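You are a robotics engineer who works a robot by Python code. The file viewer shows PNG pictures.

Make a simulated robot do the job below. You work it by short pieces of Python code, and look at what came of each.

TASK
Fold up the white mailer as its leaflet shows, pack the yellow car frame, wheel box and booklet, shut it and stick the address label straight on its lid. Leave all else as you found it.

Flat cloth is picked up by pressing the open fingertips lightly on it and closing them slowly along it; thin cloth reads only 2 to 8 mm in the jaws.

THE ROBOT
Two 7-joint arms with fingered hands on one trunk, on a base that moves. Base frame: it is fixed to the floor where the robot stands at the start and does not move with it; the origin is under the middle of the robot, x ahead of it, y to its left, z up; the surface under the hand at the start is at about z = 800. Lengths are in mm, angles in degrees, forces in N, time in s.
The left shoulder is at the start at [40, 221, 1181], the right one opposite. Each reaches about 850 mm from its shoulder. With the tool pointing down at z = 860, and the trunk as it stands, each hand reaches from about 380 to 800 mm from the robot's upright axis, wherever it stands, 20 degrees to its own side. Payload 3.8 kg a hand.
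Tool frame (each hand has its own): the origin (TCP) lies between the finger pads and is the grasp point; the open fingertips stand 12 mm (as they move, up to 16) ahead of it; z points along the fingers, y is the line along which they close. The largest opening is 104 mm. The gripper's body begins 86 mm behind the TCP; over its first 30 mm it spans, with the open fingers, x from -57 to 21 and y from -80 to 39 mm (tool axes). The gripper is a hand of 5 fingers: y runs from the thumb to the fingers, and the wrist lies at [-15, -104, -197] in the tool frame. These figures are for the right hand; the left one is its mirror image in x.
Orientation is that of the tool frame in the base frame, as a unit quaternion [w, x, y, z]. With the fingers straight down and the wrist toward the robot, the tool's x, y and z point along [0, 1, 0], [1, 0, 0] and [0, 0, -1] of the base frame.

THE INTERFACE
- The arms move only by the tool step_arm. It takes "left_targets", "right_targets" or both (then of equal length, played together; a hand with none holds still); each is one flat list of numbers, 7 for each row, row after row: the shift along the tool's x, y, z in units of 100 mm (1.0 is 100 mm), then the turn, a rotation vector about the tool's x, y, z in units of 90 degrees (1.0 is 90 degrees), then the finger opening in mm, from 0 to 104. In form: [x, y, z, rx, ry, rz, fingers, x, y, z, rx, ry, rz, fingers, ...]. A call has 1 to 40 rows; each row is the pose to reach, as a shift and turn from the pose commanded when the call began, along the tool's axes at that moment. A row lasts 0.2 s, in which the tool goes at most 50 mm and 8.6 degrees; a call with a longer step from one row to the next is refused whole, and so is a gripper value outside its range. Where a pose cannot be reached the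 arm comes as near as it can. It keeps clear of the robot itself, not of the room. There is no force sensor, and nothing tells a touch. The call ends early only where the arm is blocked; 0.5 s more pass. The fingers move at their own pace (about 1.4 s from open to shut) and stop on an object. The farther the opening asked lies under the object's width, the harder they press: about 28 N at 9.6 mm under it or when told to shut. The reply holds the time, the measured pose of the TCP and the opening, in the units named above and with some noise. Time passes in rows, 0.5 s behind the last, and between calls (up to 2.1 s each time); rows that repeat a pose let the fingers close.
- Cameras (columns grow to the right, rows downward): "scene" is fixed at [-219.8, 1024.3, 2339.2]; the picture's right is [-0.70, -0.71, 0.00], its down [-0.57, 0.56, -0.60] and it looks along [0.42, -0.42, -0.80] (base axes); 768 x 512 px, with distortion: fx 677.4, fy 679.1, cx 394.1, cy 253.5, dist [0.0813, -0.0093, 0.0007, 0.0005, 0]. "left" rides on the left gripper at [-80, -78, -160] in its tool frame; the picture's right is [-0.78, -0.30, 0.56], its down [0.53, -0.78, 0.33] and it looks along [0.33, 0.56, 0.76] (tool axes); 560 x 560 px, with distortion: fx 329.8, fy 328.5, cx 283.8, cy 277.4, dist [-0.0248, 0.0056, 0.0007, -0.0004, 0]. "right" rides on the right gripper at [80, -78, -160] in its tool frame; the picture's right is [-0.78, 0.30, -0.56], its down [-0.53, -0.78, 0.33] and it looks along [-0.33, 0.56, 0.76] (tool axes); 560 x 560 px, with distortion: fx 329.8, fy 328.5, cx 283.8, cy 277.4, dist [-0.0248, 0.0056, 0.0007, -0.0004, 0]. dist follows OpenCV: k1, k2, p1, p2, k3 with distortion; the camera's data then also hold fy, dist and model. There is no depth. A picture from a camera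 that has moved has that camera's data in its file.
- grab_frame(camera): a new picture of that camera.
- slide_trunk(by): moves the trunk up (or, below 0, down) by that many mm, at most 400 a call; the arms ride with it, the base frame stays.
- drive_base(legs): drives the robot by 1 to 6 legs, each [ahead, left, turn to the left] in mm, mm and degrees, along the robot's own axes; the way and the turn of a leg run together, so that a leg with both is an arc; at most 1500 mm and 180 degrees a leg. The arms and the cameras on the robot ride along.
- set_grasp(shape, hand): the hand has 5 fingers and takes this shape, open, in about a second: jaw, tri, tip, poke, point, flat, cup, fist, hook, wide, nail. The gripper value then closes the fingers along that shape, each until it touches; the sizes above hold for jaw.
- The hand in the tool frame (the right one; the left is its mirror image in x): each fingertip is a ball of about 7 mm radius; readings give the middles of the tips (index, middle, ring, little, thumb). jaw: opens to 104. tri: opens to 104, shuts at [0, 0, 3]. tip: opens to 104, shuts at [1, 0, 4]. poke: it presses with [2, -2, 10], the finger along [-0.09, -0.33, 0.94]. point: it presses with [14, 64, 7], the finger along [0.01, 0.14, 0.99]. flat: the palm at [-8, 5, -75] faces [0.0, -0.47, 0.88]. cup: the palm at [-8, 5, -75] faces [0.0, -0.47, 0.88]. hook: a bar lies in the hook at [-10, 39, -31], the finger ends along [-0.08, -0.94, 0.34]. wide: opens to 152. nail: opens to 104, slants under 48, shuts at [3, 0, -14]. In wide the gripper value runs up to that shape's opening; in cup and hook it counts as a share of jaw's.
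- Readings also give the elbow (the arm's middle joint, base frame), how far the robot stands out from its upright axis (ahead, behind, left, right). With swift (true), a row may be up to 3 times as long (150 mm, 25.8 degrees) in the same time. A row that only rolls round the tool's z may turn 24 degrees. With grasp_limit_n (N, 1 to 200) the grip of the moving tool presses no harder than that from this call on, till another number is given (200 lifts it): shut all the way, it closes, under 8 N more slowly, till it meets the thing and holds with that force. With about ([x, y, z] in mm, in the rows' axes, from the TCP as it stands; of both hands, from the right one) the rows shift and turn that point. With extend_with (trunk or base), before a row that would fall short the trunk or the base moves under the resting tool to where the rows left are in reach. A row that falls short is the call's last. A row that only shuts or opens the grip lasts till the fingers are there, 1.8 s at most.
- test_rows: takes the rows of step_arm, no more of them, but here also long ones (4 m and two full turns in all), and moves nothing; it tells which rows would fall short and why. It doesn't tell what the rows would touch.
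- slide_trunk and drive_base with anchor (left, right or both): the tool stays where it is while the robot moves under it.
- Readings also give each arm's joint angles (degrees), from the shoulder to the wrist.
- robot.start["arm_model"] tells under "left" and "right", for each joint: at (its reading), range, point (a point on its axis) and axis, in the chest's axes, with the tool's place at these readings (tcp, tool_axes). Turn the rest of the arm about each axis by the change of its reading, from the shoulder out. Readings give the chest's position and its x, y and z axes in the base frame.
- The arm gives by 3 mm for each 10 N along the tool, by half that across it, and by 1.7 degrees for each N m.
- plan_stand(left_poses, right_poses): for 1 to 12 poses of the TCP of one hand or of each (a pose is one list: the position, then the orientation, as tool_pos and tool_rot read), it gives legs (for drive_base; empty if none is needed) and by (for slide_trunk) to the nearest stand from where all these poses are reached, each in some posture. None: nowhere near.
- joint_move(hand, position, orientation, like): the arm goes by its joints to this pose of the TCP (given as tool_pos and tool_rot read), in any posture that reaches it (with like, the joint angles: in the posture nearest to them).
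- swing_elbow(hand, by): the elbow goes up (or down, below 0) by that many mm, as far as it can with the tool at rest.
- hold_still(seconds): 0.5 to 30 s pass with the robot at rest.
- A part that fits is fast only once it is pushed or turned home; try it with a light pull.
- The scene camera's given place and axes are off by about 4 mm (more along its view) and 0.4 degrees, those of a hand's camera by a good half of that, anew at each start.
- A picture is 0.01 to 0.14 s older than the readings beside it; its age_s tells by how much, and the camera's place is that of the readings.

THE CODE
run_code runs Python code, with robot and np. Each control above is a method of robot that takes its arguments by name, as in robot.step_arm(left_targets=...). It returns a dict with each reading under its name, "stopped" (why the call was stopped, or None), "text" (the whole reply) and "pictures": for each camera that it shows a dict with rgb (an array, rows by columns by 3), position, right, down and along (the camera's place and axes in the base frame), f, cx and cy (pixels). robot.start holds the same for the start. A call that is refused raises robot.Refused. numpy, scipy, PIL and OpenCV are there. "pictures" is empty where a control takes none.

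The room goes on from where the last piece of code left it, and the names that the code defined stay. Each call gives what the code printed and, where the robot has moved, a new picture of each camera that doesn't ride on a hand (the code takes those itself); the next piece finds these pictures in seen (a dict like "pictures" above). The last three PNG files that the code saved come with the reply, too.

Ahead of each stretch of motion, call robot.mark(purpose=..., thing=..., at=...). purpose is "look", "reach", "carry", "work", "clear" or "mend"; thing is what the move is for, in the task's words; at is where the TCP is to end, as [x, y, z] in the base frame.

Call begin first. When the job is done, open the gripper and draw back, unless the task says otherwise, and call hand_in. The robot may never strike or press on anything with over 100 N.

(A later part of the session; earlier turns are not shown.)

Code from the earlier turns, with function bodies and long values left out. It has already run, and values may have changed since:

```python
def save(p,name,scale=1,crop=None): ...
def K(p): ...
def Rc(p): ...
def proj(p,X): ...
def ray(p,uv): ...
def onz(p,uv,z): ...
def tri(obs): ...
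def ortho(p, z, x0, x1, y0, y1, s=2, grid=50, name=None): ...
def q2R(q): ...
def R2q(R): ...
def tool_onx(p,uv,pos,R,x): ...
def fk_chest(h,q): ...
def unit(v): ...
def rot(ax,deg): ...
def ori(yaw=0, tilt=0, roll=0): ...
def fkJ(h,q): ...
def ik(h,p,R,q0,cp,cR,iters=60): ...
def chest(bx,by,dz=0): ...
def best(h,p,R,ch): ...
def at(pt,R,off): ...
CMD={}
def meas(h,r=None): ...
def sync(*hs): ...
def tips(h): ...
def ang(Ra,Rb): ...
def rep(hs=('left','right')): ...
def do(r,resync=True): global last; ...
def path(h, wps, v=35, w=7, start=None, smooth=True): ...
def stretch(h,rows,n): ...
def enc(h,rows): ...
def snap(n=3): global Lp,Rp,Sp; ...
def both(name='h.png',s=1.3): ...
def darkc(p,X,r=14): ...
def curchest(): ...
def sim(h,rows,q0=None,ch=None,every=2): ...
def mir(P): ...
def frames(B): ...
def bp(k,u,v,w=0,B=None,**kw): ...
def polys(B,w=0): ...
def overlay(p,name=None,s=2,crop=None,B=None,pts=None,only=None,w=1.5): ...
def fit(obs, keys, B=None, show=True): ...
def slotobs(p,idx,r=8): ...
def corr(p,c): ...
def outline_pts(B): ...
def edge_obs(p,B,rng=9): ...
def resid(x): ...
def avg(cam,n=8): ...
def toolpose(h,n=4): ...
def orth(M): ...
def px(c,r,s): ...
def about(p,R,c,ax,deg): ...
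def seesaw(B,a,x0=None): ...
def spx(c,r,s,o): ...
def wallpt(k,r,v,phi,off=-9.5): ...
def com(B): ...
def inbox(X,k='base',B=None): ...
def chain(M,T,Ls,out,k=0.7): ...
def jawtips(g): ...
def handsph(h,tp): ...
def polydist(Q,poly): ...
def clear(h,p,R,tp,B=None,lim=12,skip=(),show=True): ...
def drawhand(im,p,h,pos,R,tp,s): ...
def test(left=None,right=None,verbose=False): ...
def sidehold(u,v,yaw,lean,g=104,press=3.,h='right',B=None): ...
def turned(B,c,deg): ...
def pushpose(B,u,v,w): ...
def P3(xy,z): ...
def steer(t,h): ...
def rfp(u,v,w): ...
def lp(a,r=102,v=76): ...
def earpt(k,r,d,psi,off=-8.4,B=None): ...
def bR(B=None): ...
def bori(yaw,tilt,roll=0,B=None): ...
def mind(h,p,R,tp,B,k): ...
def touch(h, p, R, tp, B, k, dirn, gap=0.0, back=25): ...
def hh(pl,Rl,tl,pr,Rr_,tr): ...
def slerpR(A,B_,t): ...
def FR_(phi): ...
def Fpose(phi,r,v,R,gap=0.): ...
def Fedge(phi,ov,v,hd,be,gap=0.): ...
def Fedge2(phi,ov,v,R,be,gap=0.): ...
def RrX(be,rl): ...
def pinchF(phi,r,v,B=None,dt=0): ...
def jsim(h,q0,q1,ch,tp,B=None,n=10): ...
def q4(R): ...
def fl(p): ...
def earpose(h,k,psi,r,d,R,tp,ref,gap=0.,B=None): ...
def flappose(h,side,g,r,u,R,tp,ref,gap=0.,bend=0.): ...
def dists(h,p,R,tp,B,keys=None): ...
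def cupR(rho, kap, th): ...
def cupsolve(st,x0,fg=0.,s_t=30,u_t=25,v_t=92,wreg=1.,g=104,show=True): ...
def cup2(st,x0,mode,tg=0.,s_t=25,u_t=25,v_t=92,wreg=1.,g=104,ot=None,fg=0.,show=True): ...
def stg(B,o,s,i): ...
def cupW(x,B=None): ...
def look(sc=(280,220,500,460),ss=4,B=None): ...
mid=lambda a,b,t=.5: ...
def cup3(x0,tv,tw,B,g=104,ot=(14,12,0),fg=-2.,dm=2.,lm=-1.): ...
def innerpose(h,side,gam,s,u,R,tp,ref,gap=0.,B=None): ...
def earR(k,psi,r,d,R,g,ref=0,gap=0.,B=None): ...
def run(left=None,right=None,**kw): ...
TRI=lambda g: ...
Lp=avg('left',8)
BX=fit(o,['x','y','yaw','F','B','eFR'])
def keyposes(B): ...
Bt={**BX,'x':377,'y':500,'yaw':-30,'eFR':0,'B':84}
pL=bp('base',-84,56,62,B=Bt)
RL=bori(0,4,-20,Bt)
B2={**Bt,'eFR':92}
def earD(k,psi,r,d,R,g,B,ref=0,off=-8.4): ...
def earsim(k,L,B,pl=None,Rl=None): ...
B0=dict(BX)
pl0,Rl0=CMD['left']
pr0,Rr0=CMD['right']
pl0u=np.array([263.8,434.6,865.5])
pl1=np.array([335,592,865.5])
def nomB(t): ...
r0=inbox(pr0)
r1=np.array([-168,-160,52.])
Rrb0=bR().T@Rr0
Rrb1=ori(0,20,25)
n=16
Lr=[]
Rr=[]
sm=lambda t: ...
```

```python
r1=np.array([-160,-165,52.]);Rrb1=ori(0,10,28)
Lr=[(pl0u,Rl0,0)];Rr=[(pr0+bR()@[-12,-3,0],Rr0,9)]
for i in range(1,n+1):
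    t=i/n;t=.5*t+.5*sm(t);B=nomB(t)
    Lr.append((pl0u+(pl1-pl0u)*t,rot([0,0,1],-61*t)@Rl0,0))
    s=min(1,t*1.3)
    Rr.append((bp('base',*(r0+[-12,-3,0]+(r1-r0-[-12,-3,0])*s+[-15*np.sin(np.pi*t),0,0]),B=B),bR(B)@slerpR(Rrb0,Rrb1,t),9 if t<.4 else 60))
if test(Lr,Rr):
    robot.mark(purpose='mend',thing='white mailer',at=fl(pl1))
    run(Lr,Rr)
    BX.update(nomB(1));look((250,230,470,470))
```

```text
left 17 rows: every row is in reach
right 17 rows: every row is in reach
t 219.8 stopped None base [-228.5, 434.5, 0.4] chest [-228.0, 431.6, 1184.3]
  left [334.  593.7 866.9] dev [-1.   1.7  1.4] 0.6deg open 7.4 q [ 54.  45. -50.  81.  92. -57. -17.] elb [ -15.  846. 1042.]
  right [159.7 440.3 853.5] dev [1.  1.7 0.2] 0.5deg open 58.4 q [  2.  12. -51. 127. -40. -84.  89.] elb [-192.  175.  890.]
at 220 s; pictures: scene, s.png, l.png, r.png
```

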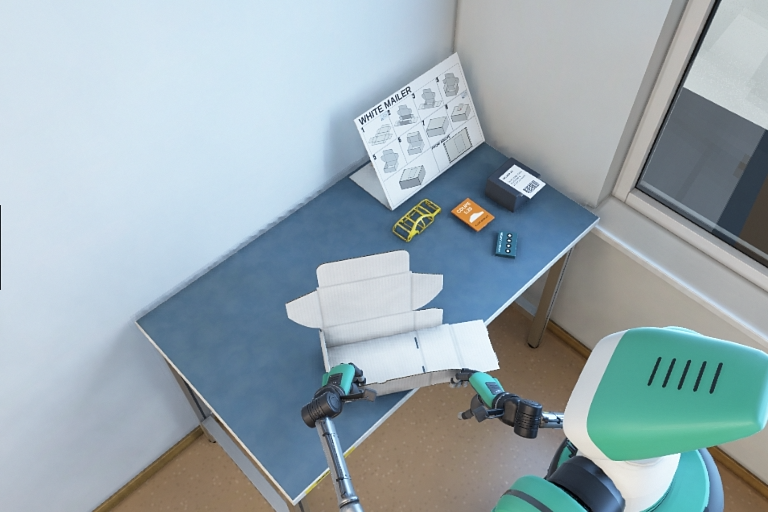

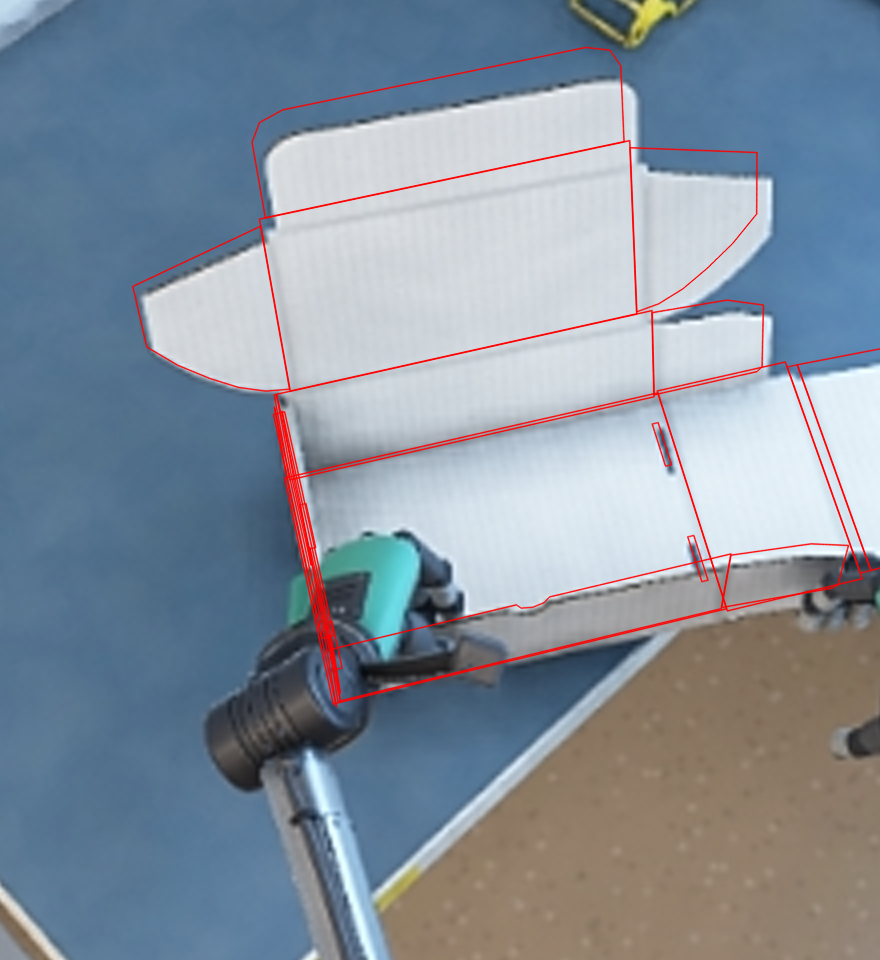

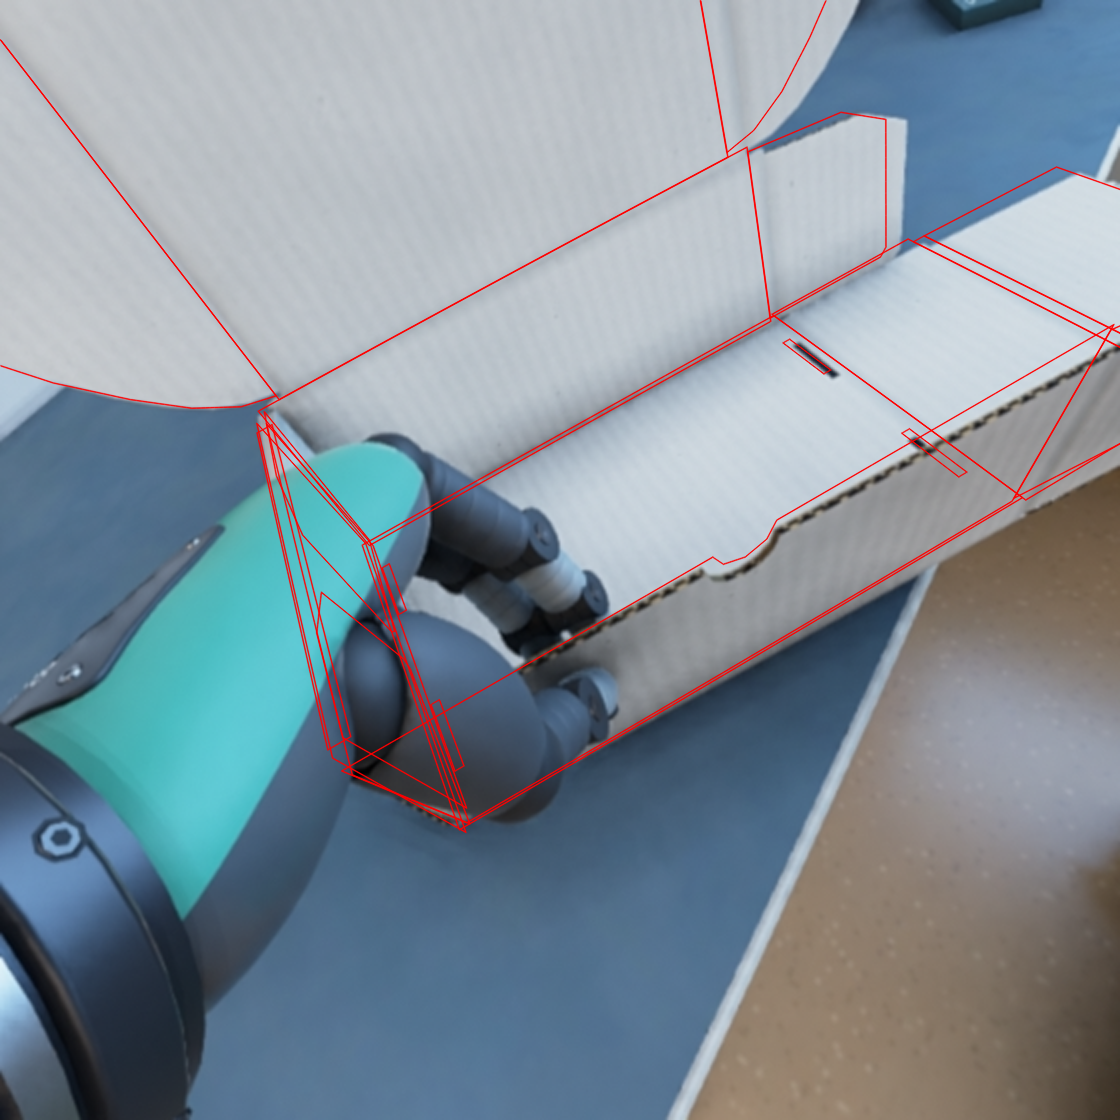

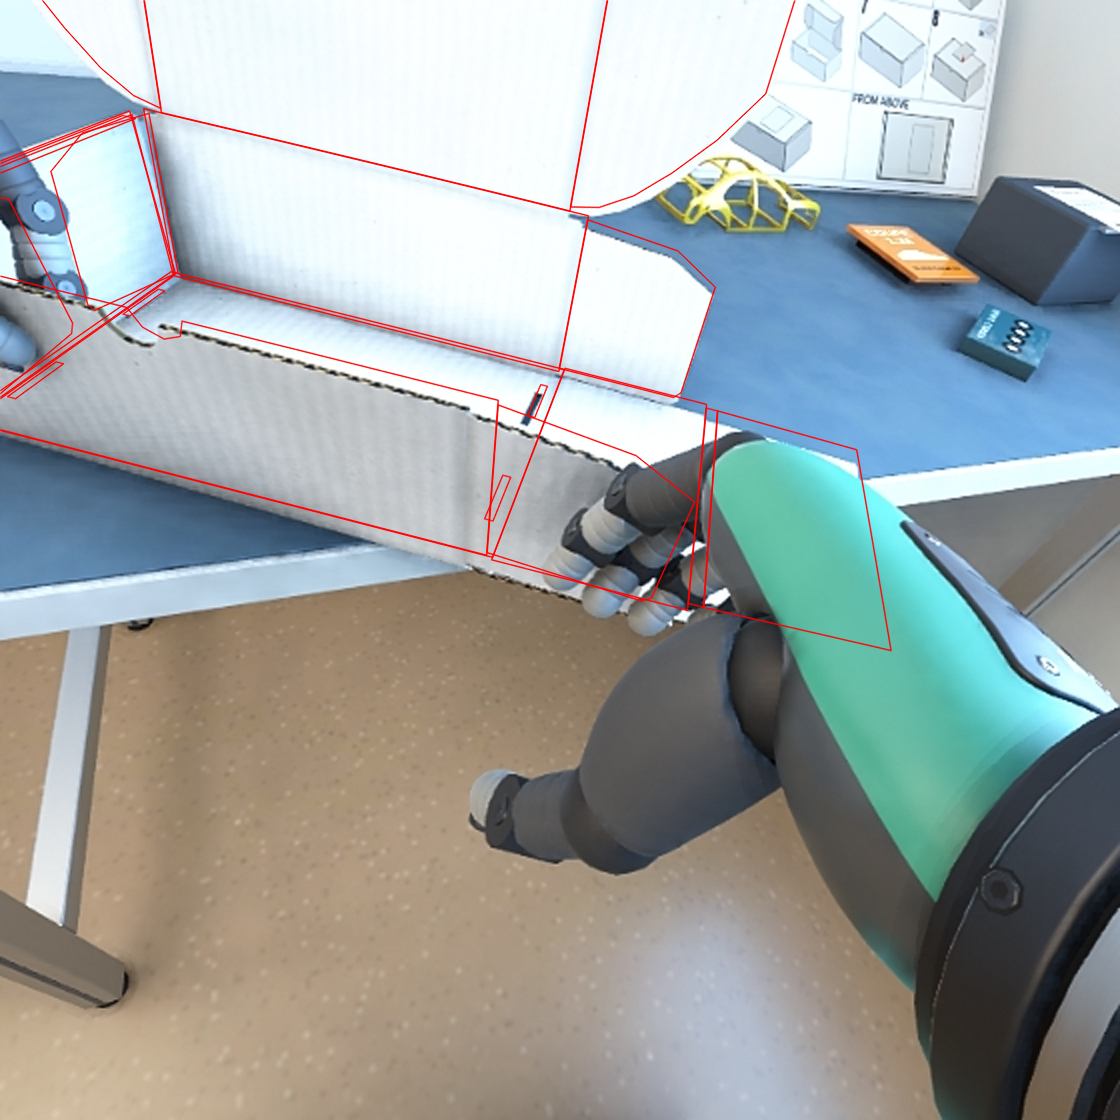

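```python
o=(250,230)
obs=[(Rp,'eBR',(148.5,-195.5),px(714,288,2)),(Rp,'base',(40,-117.7,1.3),px(532,407,2)),(Rp,'F',(-167.5,-121.5),px(469,408,2)),(Rp,'F',(-167.5,-10),px(161,327,2)),(Rp,'B',(167.5,-121.5),px(585,220,2)),
(Lp,'base',(40,-117.7,1.3),px(816,358,2)),(Lp,'eBR',(148.5,-195.5),px(906,120,2)),(Lp,'F',(-167.5,10),px(705,572,2)),(Lp,'F',(-167.5,-10),px(778,531,2)),
(Sp,'base',(40,-117.7,1.3),spx(666,450,4,o)),(Sp,'base',(-40,-117.7,1.3),spx(699,563,4,o)),(Sp,'eBR',(148.5,-195.5),spx(772,318,4,o)),(Sp,'dR',(289.5,-190.5),spx(772,180,4,o)),(Sp,'dL',(289.5,190.5),spx(142,297,4,o))]
Bn=fit(obs,['x','y','yaw','F','B','lid'])
overlay(Sp,'s.png',4,(270,230,520,440),Bn);overlay(Lp,'l.png',2,None,Bn);overlay(Rp,'r.png',2,None,Bn);
```

```text
{'x': 380.0, 'y': 503.0, 'yaw': -31.9, 'F': 83.8, 'B': 86.0, 'lid': -0.0} res [ 1.2  3.5  2.1 -0.   4.8  1.1  0.8 -1.4  1.3  0.6 -0.3  1.6 -1.5  1.3  0.3  1.  -3.1  3.6 -0.2  0.5 -0.8 -0.3 -0.7 -0.3 -0.5 -0.  -1.1  0.4]
at 220 s; pictures: s.png, l.png, r.png
```

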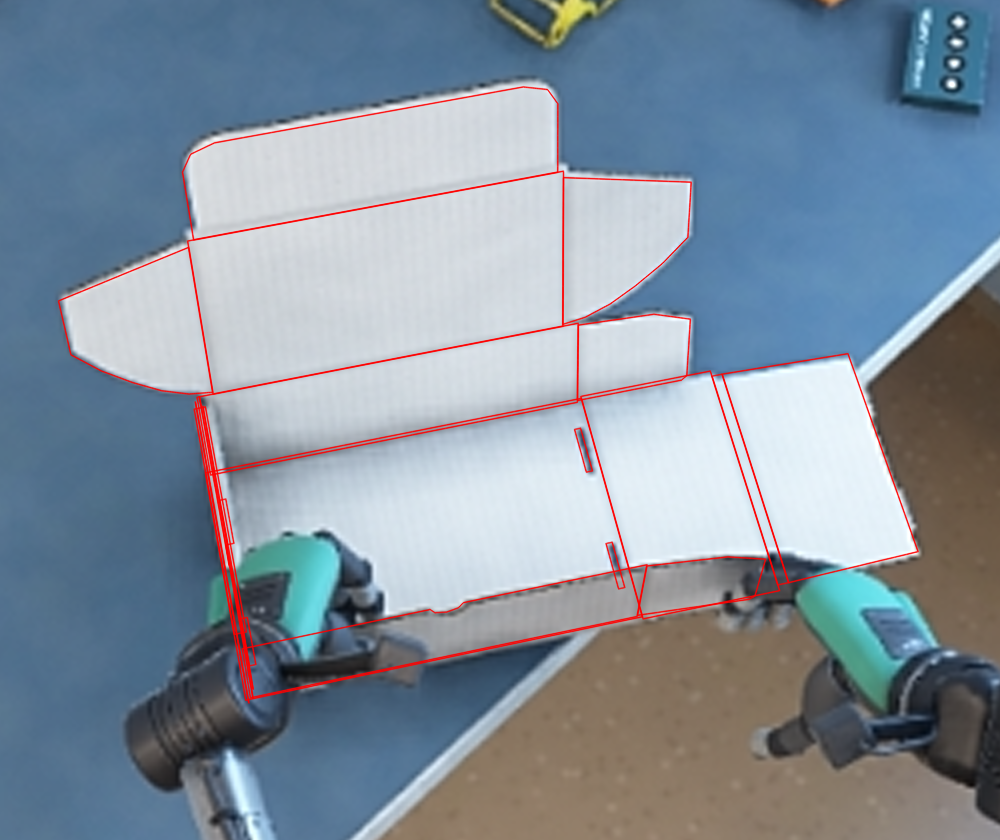

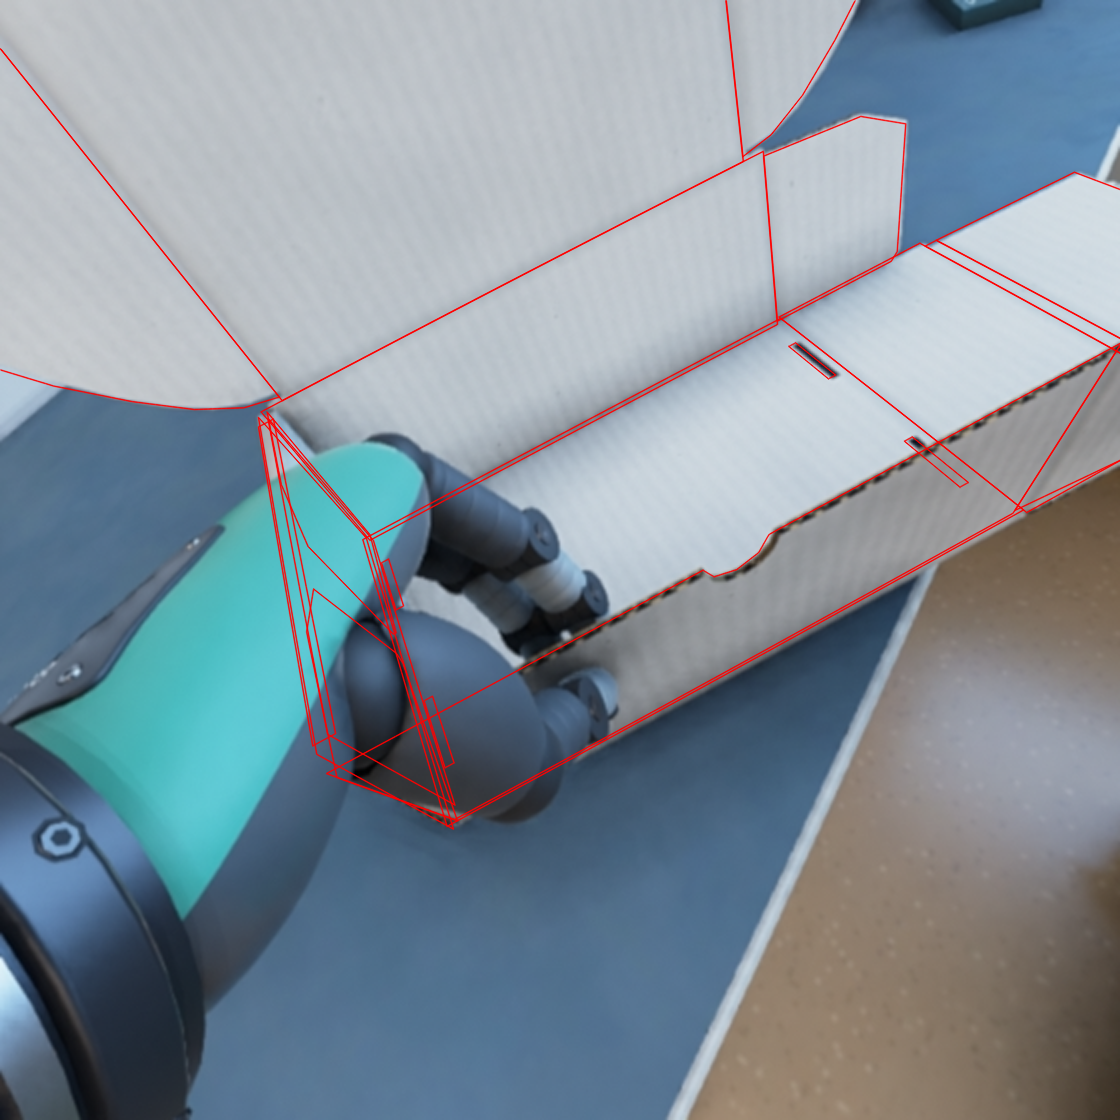

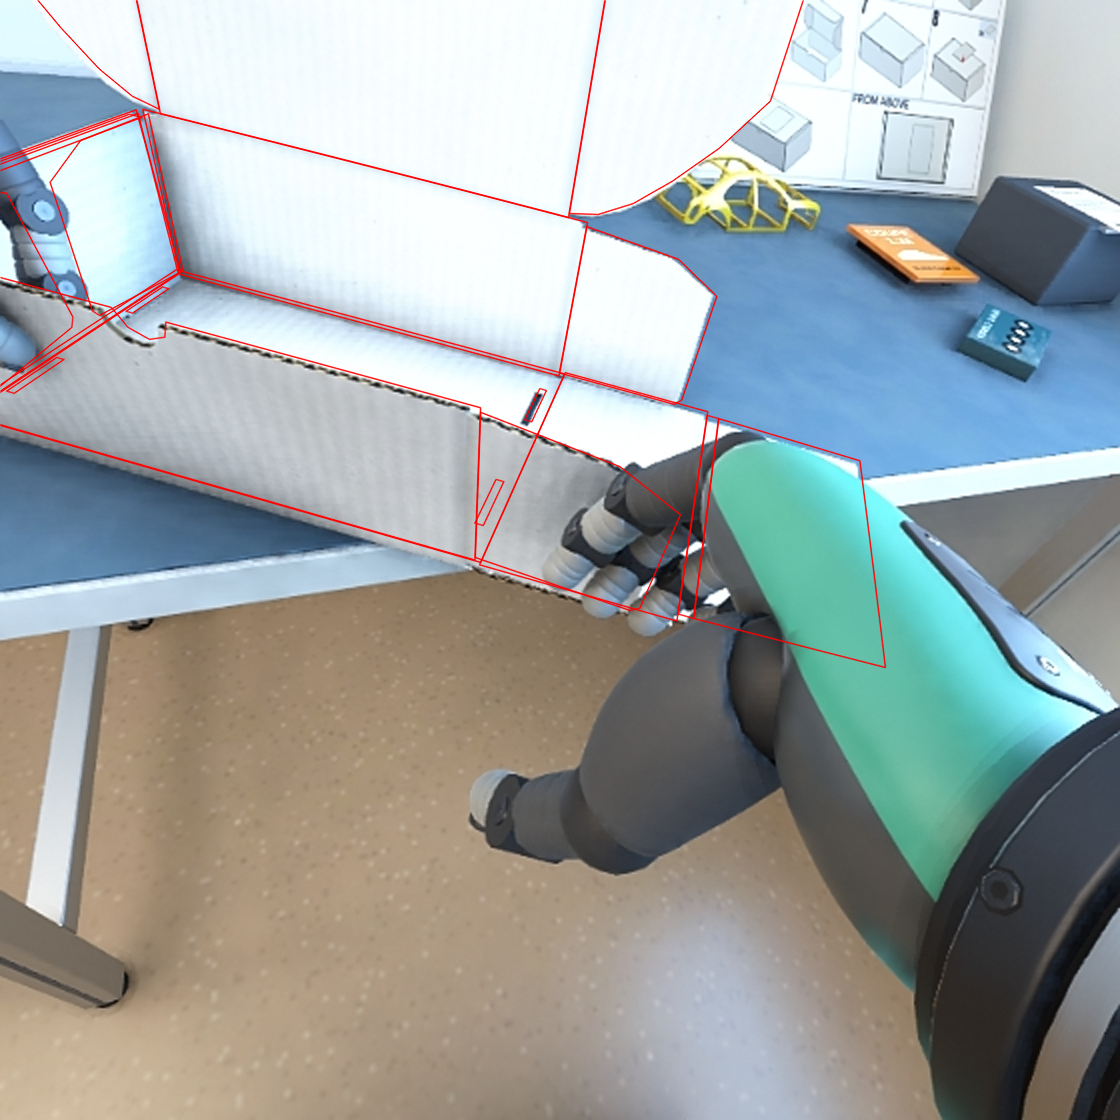

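```python
BX.update(Bn);BX['eFR']=0
pl,Rl=CMD['left'];plD=np.array([334,593.5,851.5])
WF=earsim('eFR',[(0,50,38,60,0,12,28),(30,52,44,60,0,12,27),(60,54,50,60,0,12,25),(90,55,53,60,0,10,25),(120,55,56,55,0,8,22),(150,55,58,40,0,5,20),(170,55,58,14,0,5,20)],BX,pl,Rl)
Rr=path('right',[(WF[0][0]+bR()@[-14,0,0],WF[0][1],60,8)]+[(*w,14) for w in WF[1:4]])
Lr=path('left',[(plD,Rl,0,6)])
print(len(Rr),len(Lr))
if test(Lr,Rr):
    robot.mark(purpose='work',thing='right front ear of the white mailer',at=fl(WF[3][0]))
    run(Lr,Rr,pad=True);BX['eFR']=90;look((270,230,520,440))
```

```text
0 [-131. -163.   43.] {'eFR': ('middle2', -9)} (166, 'camera', 'camera')
30 [-108. -168.   47.] {'eFR': ('index2', -3)} (161, 'camera', 'camera')
60 [ -84. -158.   52.] {'eFR': ('index3', 0)} (141, 'camera', 'camera')
90 [ -70. -134.   56.] {'eFR': ('index3', 0)} (118, 'camera', 'camera')
120 [ -68. -106.   58.] {'F': ('thumb3', 8), 'eFR': ('index3', 0)} (82, 'camera', 'camera')
150 [-77. -82.  58.] {'F': ('thumb3', 9), 'eFR': ('index3', 0)} (53, 'camera', 'camera')
170 [-82. -73.  57.] {'F': ('thumb3', 1), 'eFR': ('index3', 0)} (44, 'camera', 'camera')
9 3
left 3 rows: every row is in reach
right 9 rows: every row is in reach
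t 222.8 stopped None base [-228.5, 434.5, 0.4] chest [-229.9, 431.3, 1184.8]
  left [334.2 594.9 864. ] dev [ 0.2  1.4 12.5] 1.0deg open 6.0 q [ 53.  45. -50.  80.  92. -56. -18.] elb [ -16.  847. 1043.]
  right [250.5 428.5 856.2] dev [ 1.   2.6 -0.9] 0.4deg open 61.4 q [ 21.  12. -49. 114. -26. -87.  90.] elb [-94. 173. 904.]
at 223 s; pictures: scene, s.png, l.png, r.png
```

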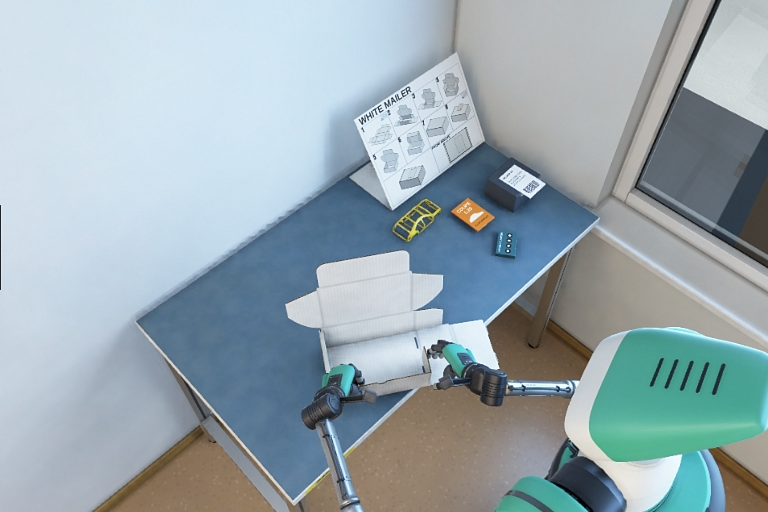

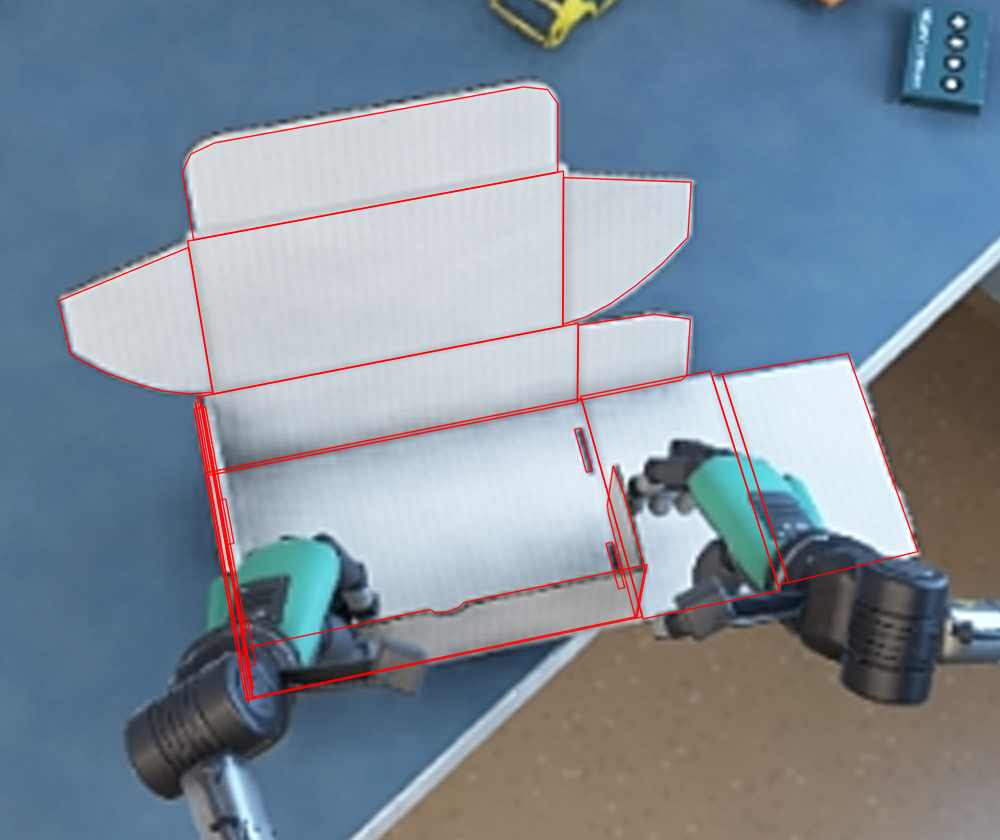

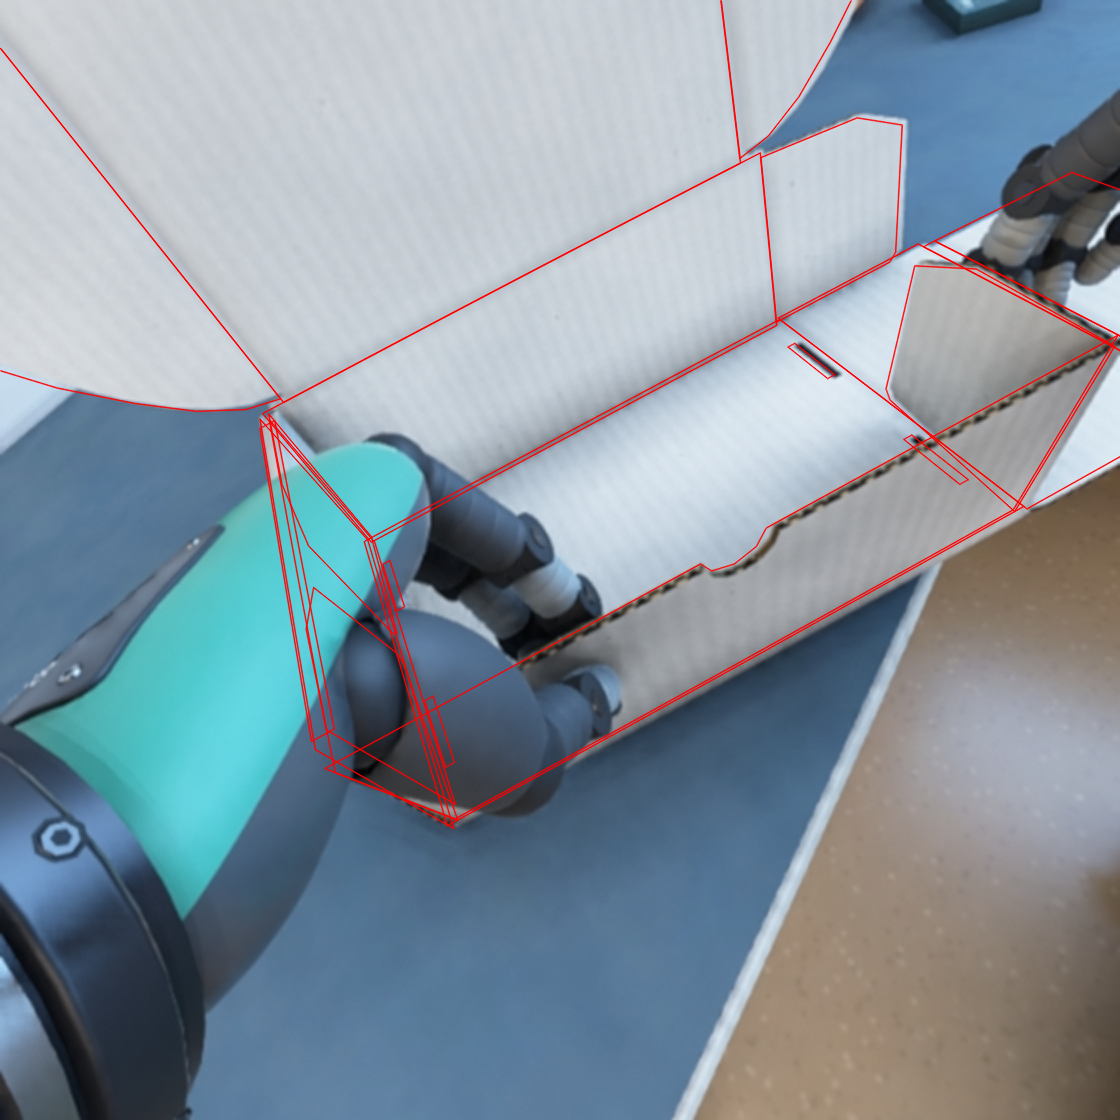

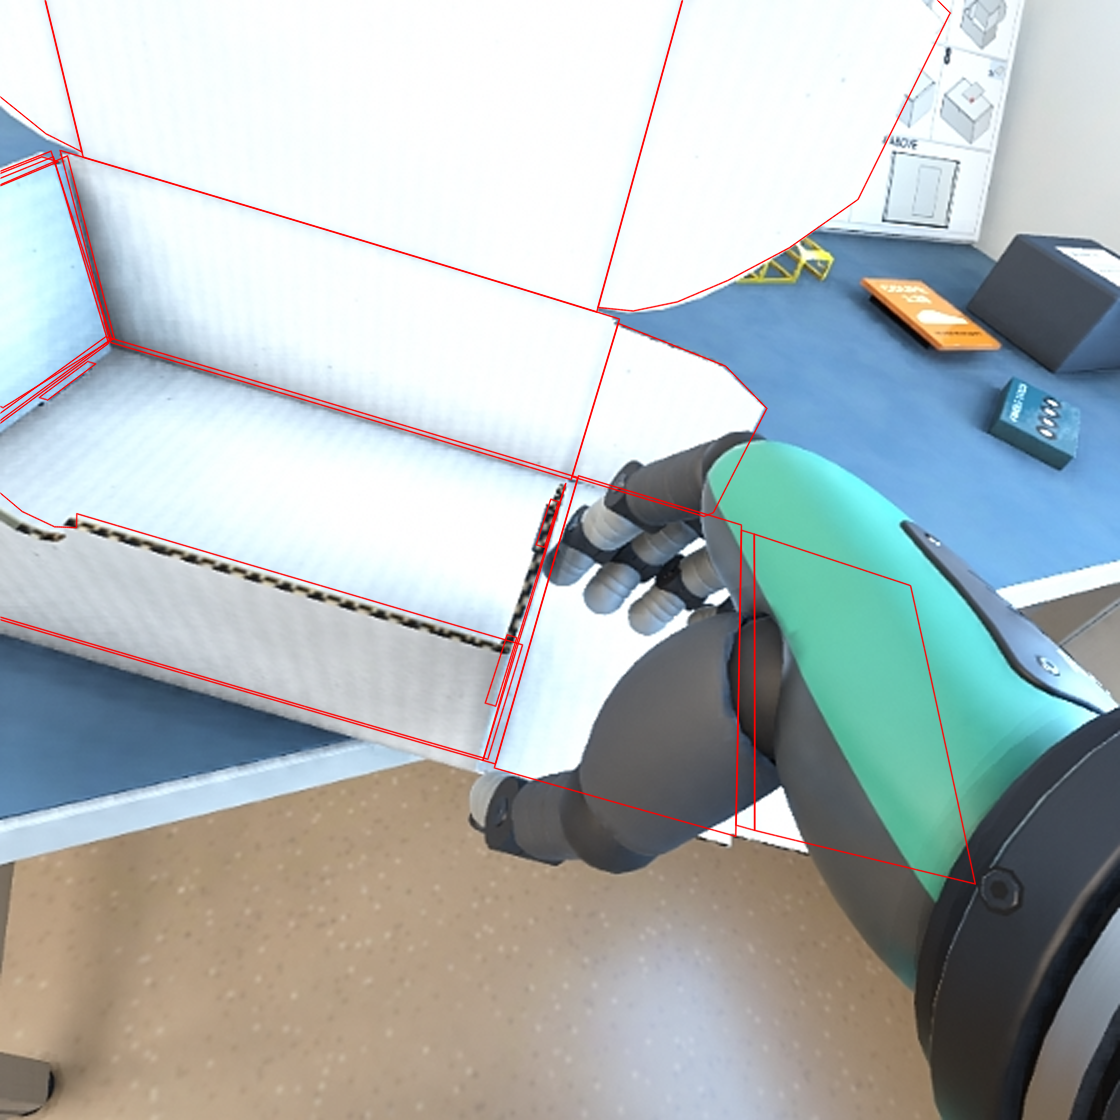

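```python
Rw=WF[6][1]
pE=at(wallpt('F',56,-66,BX['F'],-8.4),Rw,jawtips(8)[4])   # thumb on the outside of the wall
print(inbox(pE),inbox(WF[6][0]))
Rr=path('right',[(*WF[4],14),(WF[5][0],WF[5][1],36,14),(pE+bR()@[1,0,0],Rw,8,6)])
Rr+= [Rr[-1]]*2
if test(None,Rr):
    robot.mark(purpose='work',thing='right front ear of the white mailer',at=fl(pE))
    run(None,Rr);BX['eFR']=172;look((270,230,520,440));print(inbox(tips('right')))
```

```text
[-82.8 -67.2  58.1] [-81.8 -72.5  57.5]
right 9 rows: every row is in reach
t 224.7 stopped None base [-228.5, 434.5, 0.4] chest [-230.4, 431.5, 1185.1]
  left [336.2 600.4 864.7] dev [ 2.2  6.9 13.2] 1.1deg open 6.0 q [ 53.  45. -50.  80.  92. -56. -18.] elb [ -14.  848. 1043.]
  right [274.3 485.2 860.4] dev [-0.7 -3.9  1. ] 1.0deg open 16.8 q [ 30.   0. -50. 100. -22. -92.  86.] elb [-52. 235. 922.]
[[ -66.1  -65.8   60. ]
 [ -65.1  -81.    54.5]
 [ -65.4  -97.5   50.8]
 [ -68.5 -116.1   57.2]
 [ -83.5  -76.    58.8]]
at 225 s; pictures: scene, s.png, l.png, r.png
```

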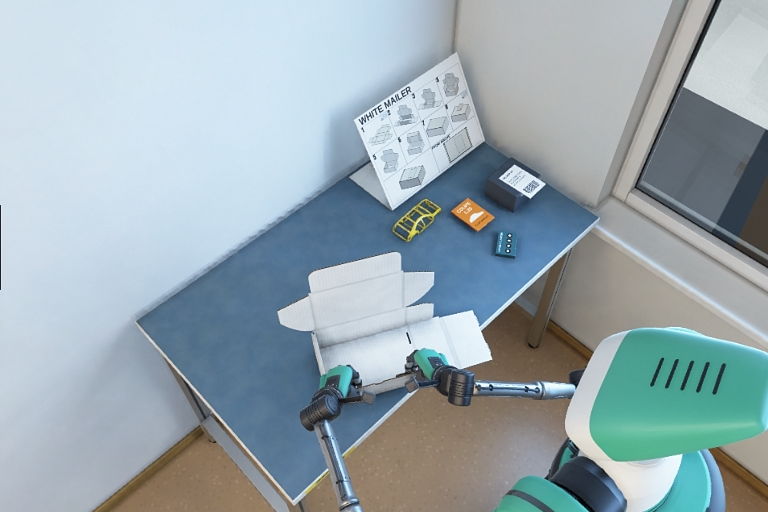

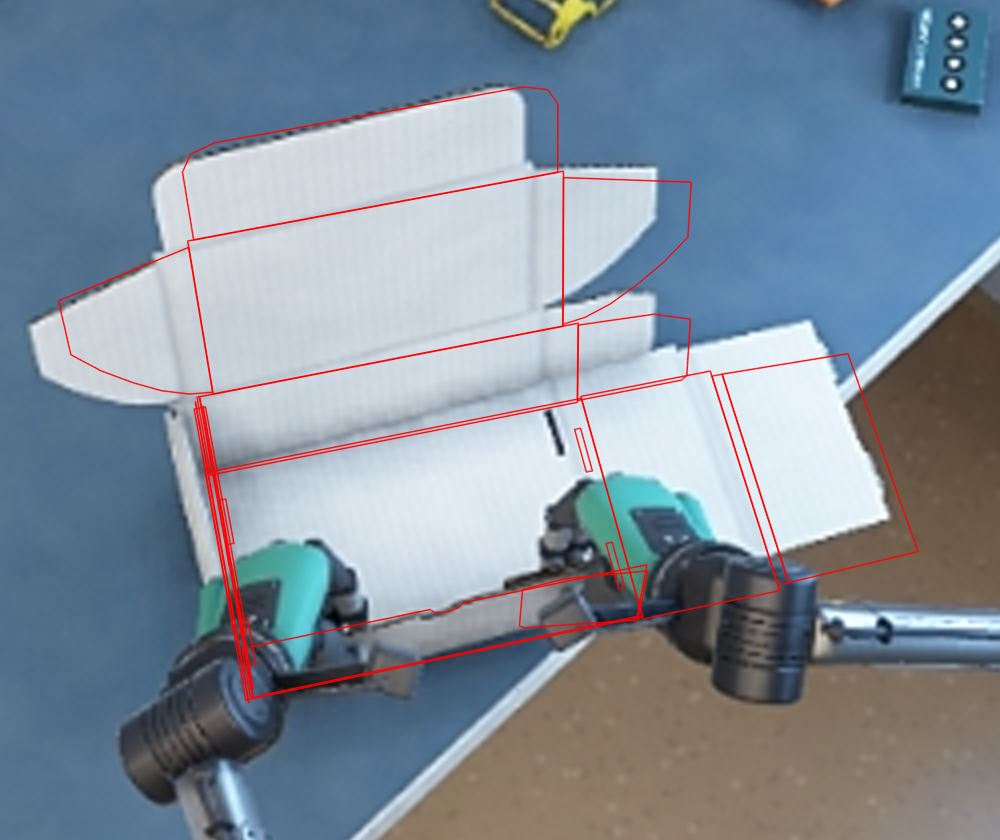

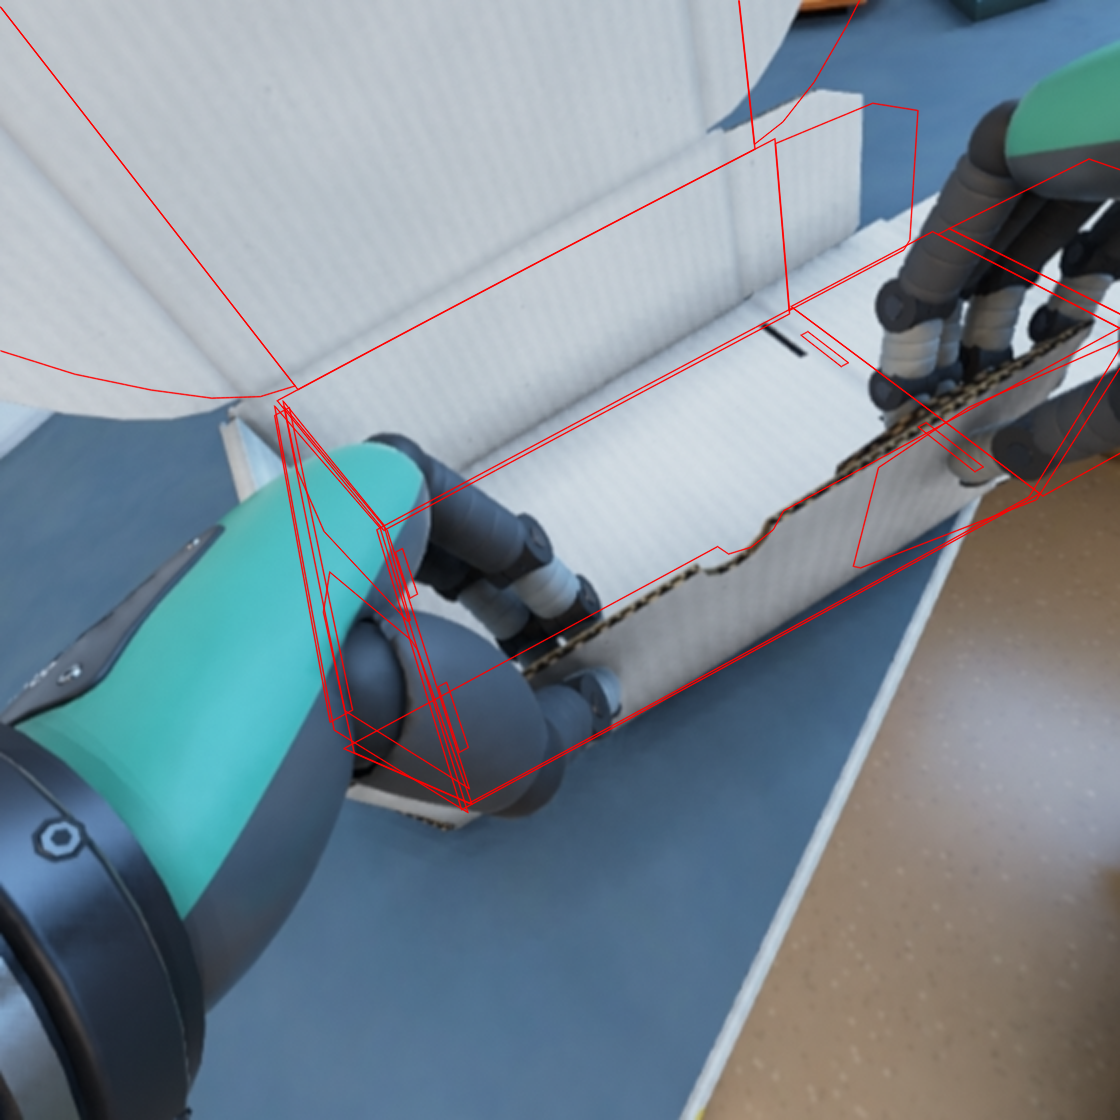

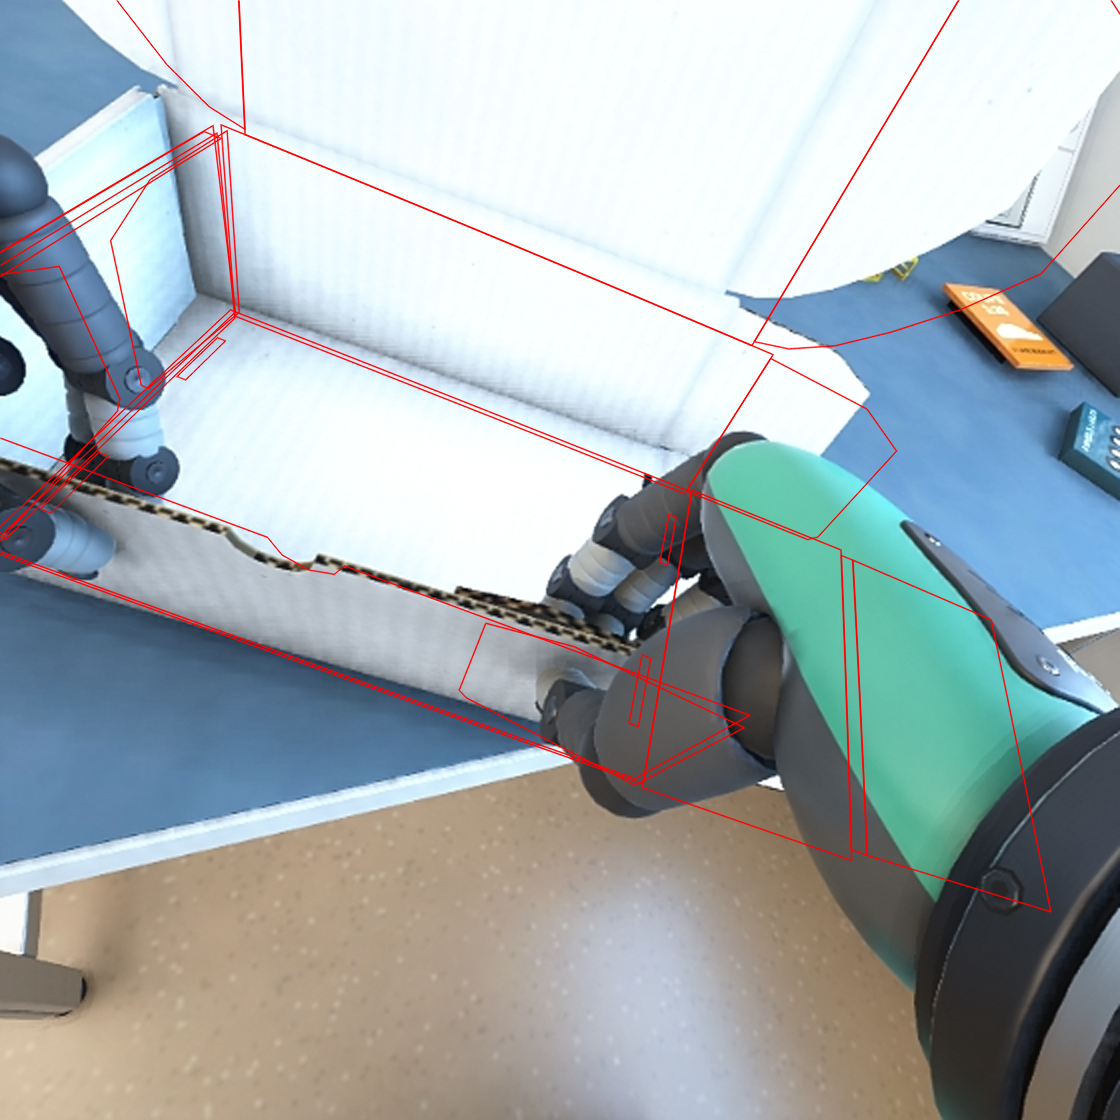

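```python
o=(270,230)
obs=[(Rp,'eBR',(148.5,-195.5),px(868,395,2)),(Rp,'F',(-167.5,-10),px(317,558,2)),(Rp,'F',(-167.5,10),px(226,532,2)),(Rp,'B',(167.5,-121.5),px(742,304,2)),
(Lp,'base',(40,-117.7,1.3),px(783,339,2)),(Lp,'eBR',(148.5,-195.5),px(862,96,2)),(Lp,'F',(-167.5,10),px(697,569,2)),(Lp,'F',(-167.5,-10),px(767,524,2)),
(Sp,'base',(40,-117.7,1.3),spx(554,433,4,o)),(Sp,'eBR',(148.5,-195.5),spx(654,294,4,o)),(Sp,'dR',(289.5,-190.5),spx(657,168,4,o)),(Sp,'dL',(289.5,190.5),spx(29,326,4,o))]
Bn=fit(obs,['x','y','yaw','F','B','lid']);BX.update(Bn);BX['eFR']=95
pl,Rl=meas('left')
WB=earsim('eBR',[(0,52,45,60,0,8,50),(30,53,48,60,0,8,48),(60,54,50,56,0,8,42),(90,55,53,50,0,8,32),(120,55,55,50,0,10,24),(150,55,58,70,0,16,18),(172,55,58,80,0,20,15)],BX,pl,Rl)
print(inbox(meas('right')[0]),inbox(pl))
```

```text
{'x': 398.8, 'y': 504.3, 'yaw': -29.8, 'F': 74.3, 'B': 82.2, 'lid': 14.0} res [-1.8  3.9 -0.6  1.8  5.9  1.7  1.6  3.2 -0.1  1.7 -5.6  6.9 -0.7 -0.7 -3.7  3.2  1.4 -0.7  0.8 -1.8  2.   2.2  1.7 -3. ]
0 [  57. -170.   45.] {'eBR': ('index3', 0)} (218, 'index2', 'thumb3')
30 [  33. -171.   50.] {'eBR': ('index3', 0)} (209, 'index2', 'thumb3')
60 [  13. -158.   54.] {'eBR': ('index3', 0)} (191, 'index2', 'thumb3')
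90 [   2. -135.   58.] {'eFR': ('thumb3', 6), 'eBR': ('index3', 0)} (168, 'index2', 'thumb3')
120 [   3. -106.   58.] {'eFR': ('thumb2', -11), 'eBR': ('index3', 0)} (119, 'camera', 'camera')
150 [  9. -79.  50.] {'eBR': ('index3', 0)} (79, 'camera', 'camera')
172 [ 25. -68.  43.] {'B': ('middle2', 6), 'eBR': ('index3', 0)} (68, 'palm', 'camera')
[-98.5 -78.5  59.1] [-102.2   52.2   63.4]
at 225 s; pictures: none, as the robot has not moved
```

```python
Bn=fit(obs,['x','y','z','yaw','pitch','roll','F','B','lid'])
Bq={**BX,'x':386,'y':505,'yaw':-29,'F':84,'B':86,'lid':0,'eFR':95}
pr,Rr0=CMD['right']
W=[(pr+bR(Bq)@[5,-3,0],Rr0,56,6),(bp('base',-70,-110,60,B=Bq),bori(0,8,24,Bq),56,20),(bp('base',-66,-165,60,B=Bq),bori(0,8,30,Bq),56,28),(bp('base',-25,-218,58,B=Bq),bori(0,8,42,Bq),56,32),(bp('base',58,-226,52,B=Bq),bori(0,8,50,Bq),60,30)]
Rr=path('right',W)
for p,R,g in Rr: print(inbox(p,B=Bq).round(),g,clear('right',p,R,jawtips(g),Bq,lim=15,show=False))
test(None,Rr);sim('right',Rr,every=3);
```

```text
{'x': 390.2, 'y': 513.6, 'z': 808.7, 'yaw': -27.5, 'pitch': -3.2, 'roll': 0.1, 'F': 83.5, 'B': 86.9, 'lid': -1.3} res [ 1.   0.9 -2.7  0.1  1.6  0.7  0.7 -0.  -0.5  0.3 -1.2 -0.1  1.5 -1.9 -1.3  0.4  0.1  0.4 -0.1  0.7 -0.3  0.  -0.8  0.3]
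[-84. -71.  58.] 56 {'eFR': ('little3', -8)}
[-77. -90.  59.] 56 {'eFR': ('ring3', -8)}
[ -71. -108.   60.] 56 {'F': ('thumb3', 11), 'eFR': ('middle3', -7)}
[ -68. -135.   60.] 56 {'F': ('thumb3', 11), 'eFR': ('index3', 5)}
[ -66. -163.   60.] 56 {}
[ -48. -188.   59.] 56 {}
[ -29. -213.   58.] 56 {}
[  -1. -220.   56.] 60 {}
[  28. -223.   54.] 60 {}
[  58. -226.   52.] 60 {}
right 10 rows: every row is in reach
   0 p [278. 484. 859.] e0 m23 [ 32.   2. -51.  99. -18. -92.  88.] elb [-43. 223. 927.] wr [ 134.  481. 1030.]
   3 p [261. 420. 861.] e0 m29 [ 26.  19. -50. 115. -15. -85.  93.] elb [-73. 137. 922.] wr [ 100.  400. 1016.]
   6 p [258. 332. 859.] e0 m19 [ 12.  40. -39. 125.  -9. -62. 105.] elb [-138.   39.  948.] wr [ 80. 282. 986.]
   9 p [327. 279. 853.] e0 m32 [ 14.  43. -32. 112.  -1. -42. 107.] elb [-130.   25.  961.] wr [141. 213. 958.]
at 225 s; pictures: scene
```

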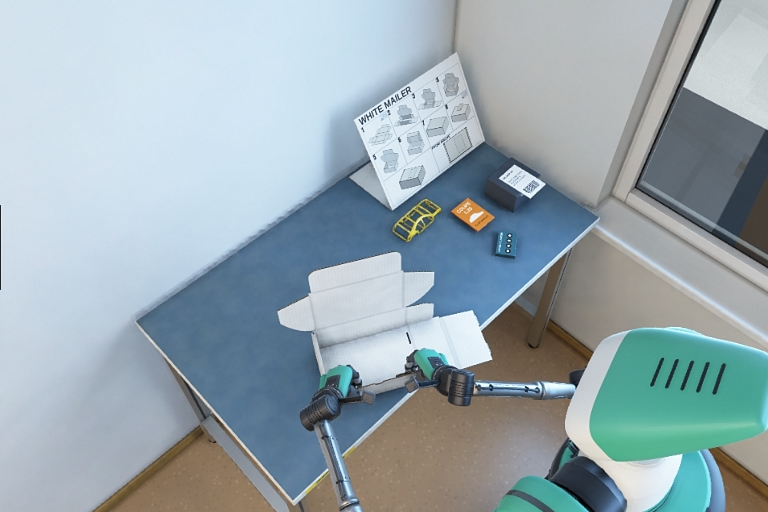

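```python
robot.mark(purpose='reach',thing='right back ear of the white mailer',at=fl(Rr[-1][0]))
run(None,[Rr[0]]+Rr);BX.update(Bq);look((270,230,520,440))
```

```text
t 227.4 stopped None base [-228.5, 434.5, 0.4] chest [-230.2, 433.2, 1185.2]
  left [335.8 597.3 864.6] dev [ 1.8  3.8 13.1] 1.1deg open 6.1 q [ 53.  45. -50.  80.  92. -56. -18.] elb [ -14.  846. 1042.]
  right [329.7 281.7 853.4] dev [2.5 2.5 0.1] 0.4deg open 61.4 q [ 12.  38. -27. 112.  -0. -41. 101.] elb [-136.   41.  948.]
at 227 s; pictures: scene, s.png, l.png, r.png
```

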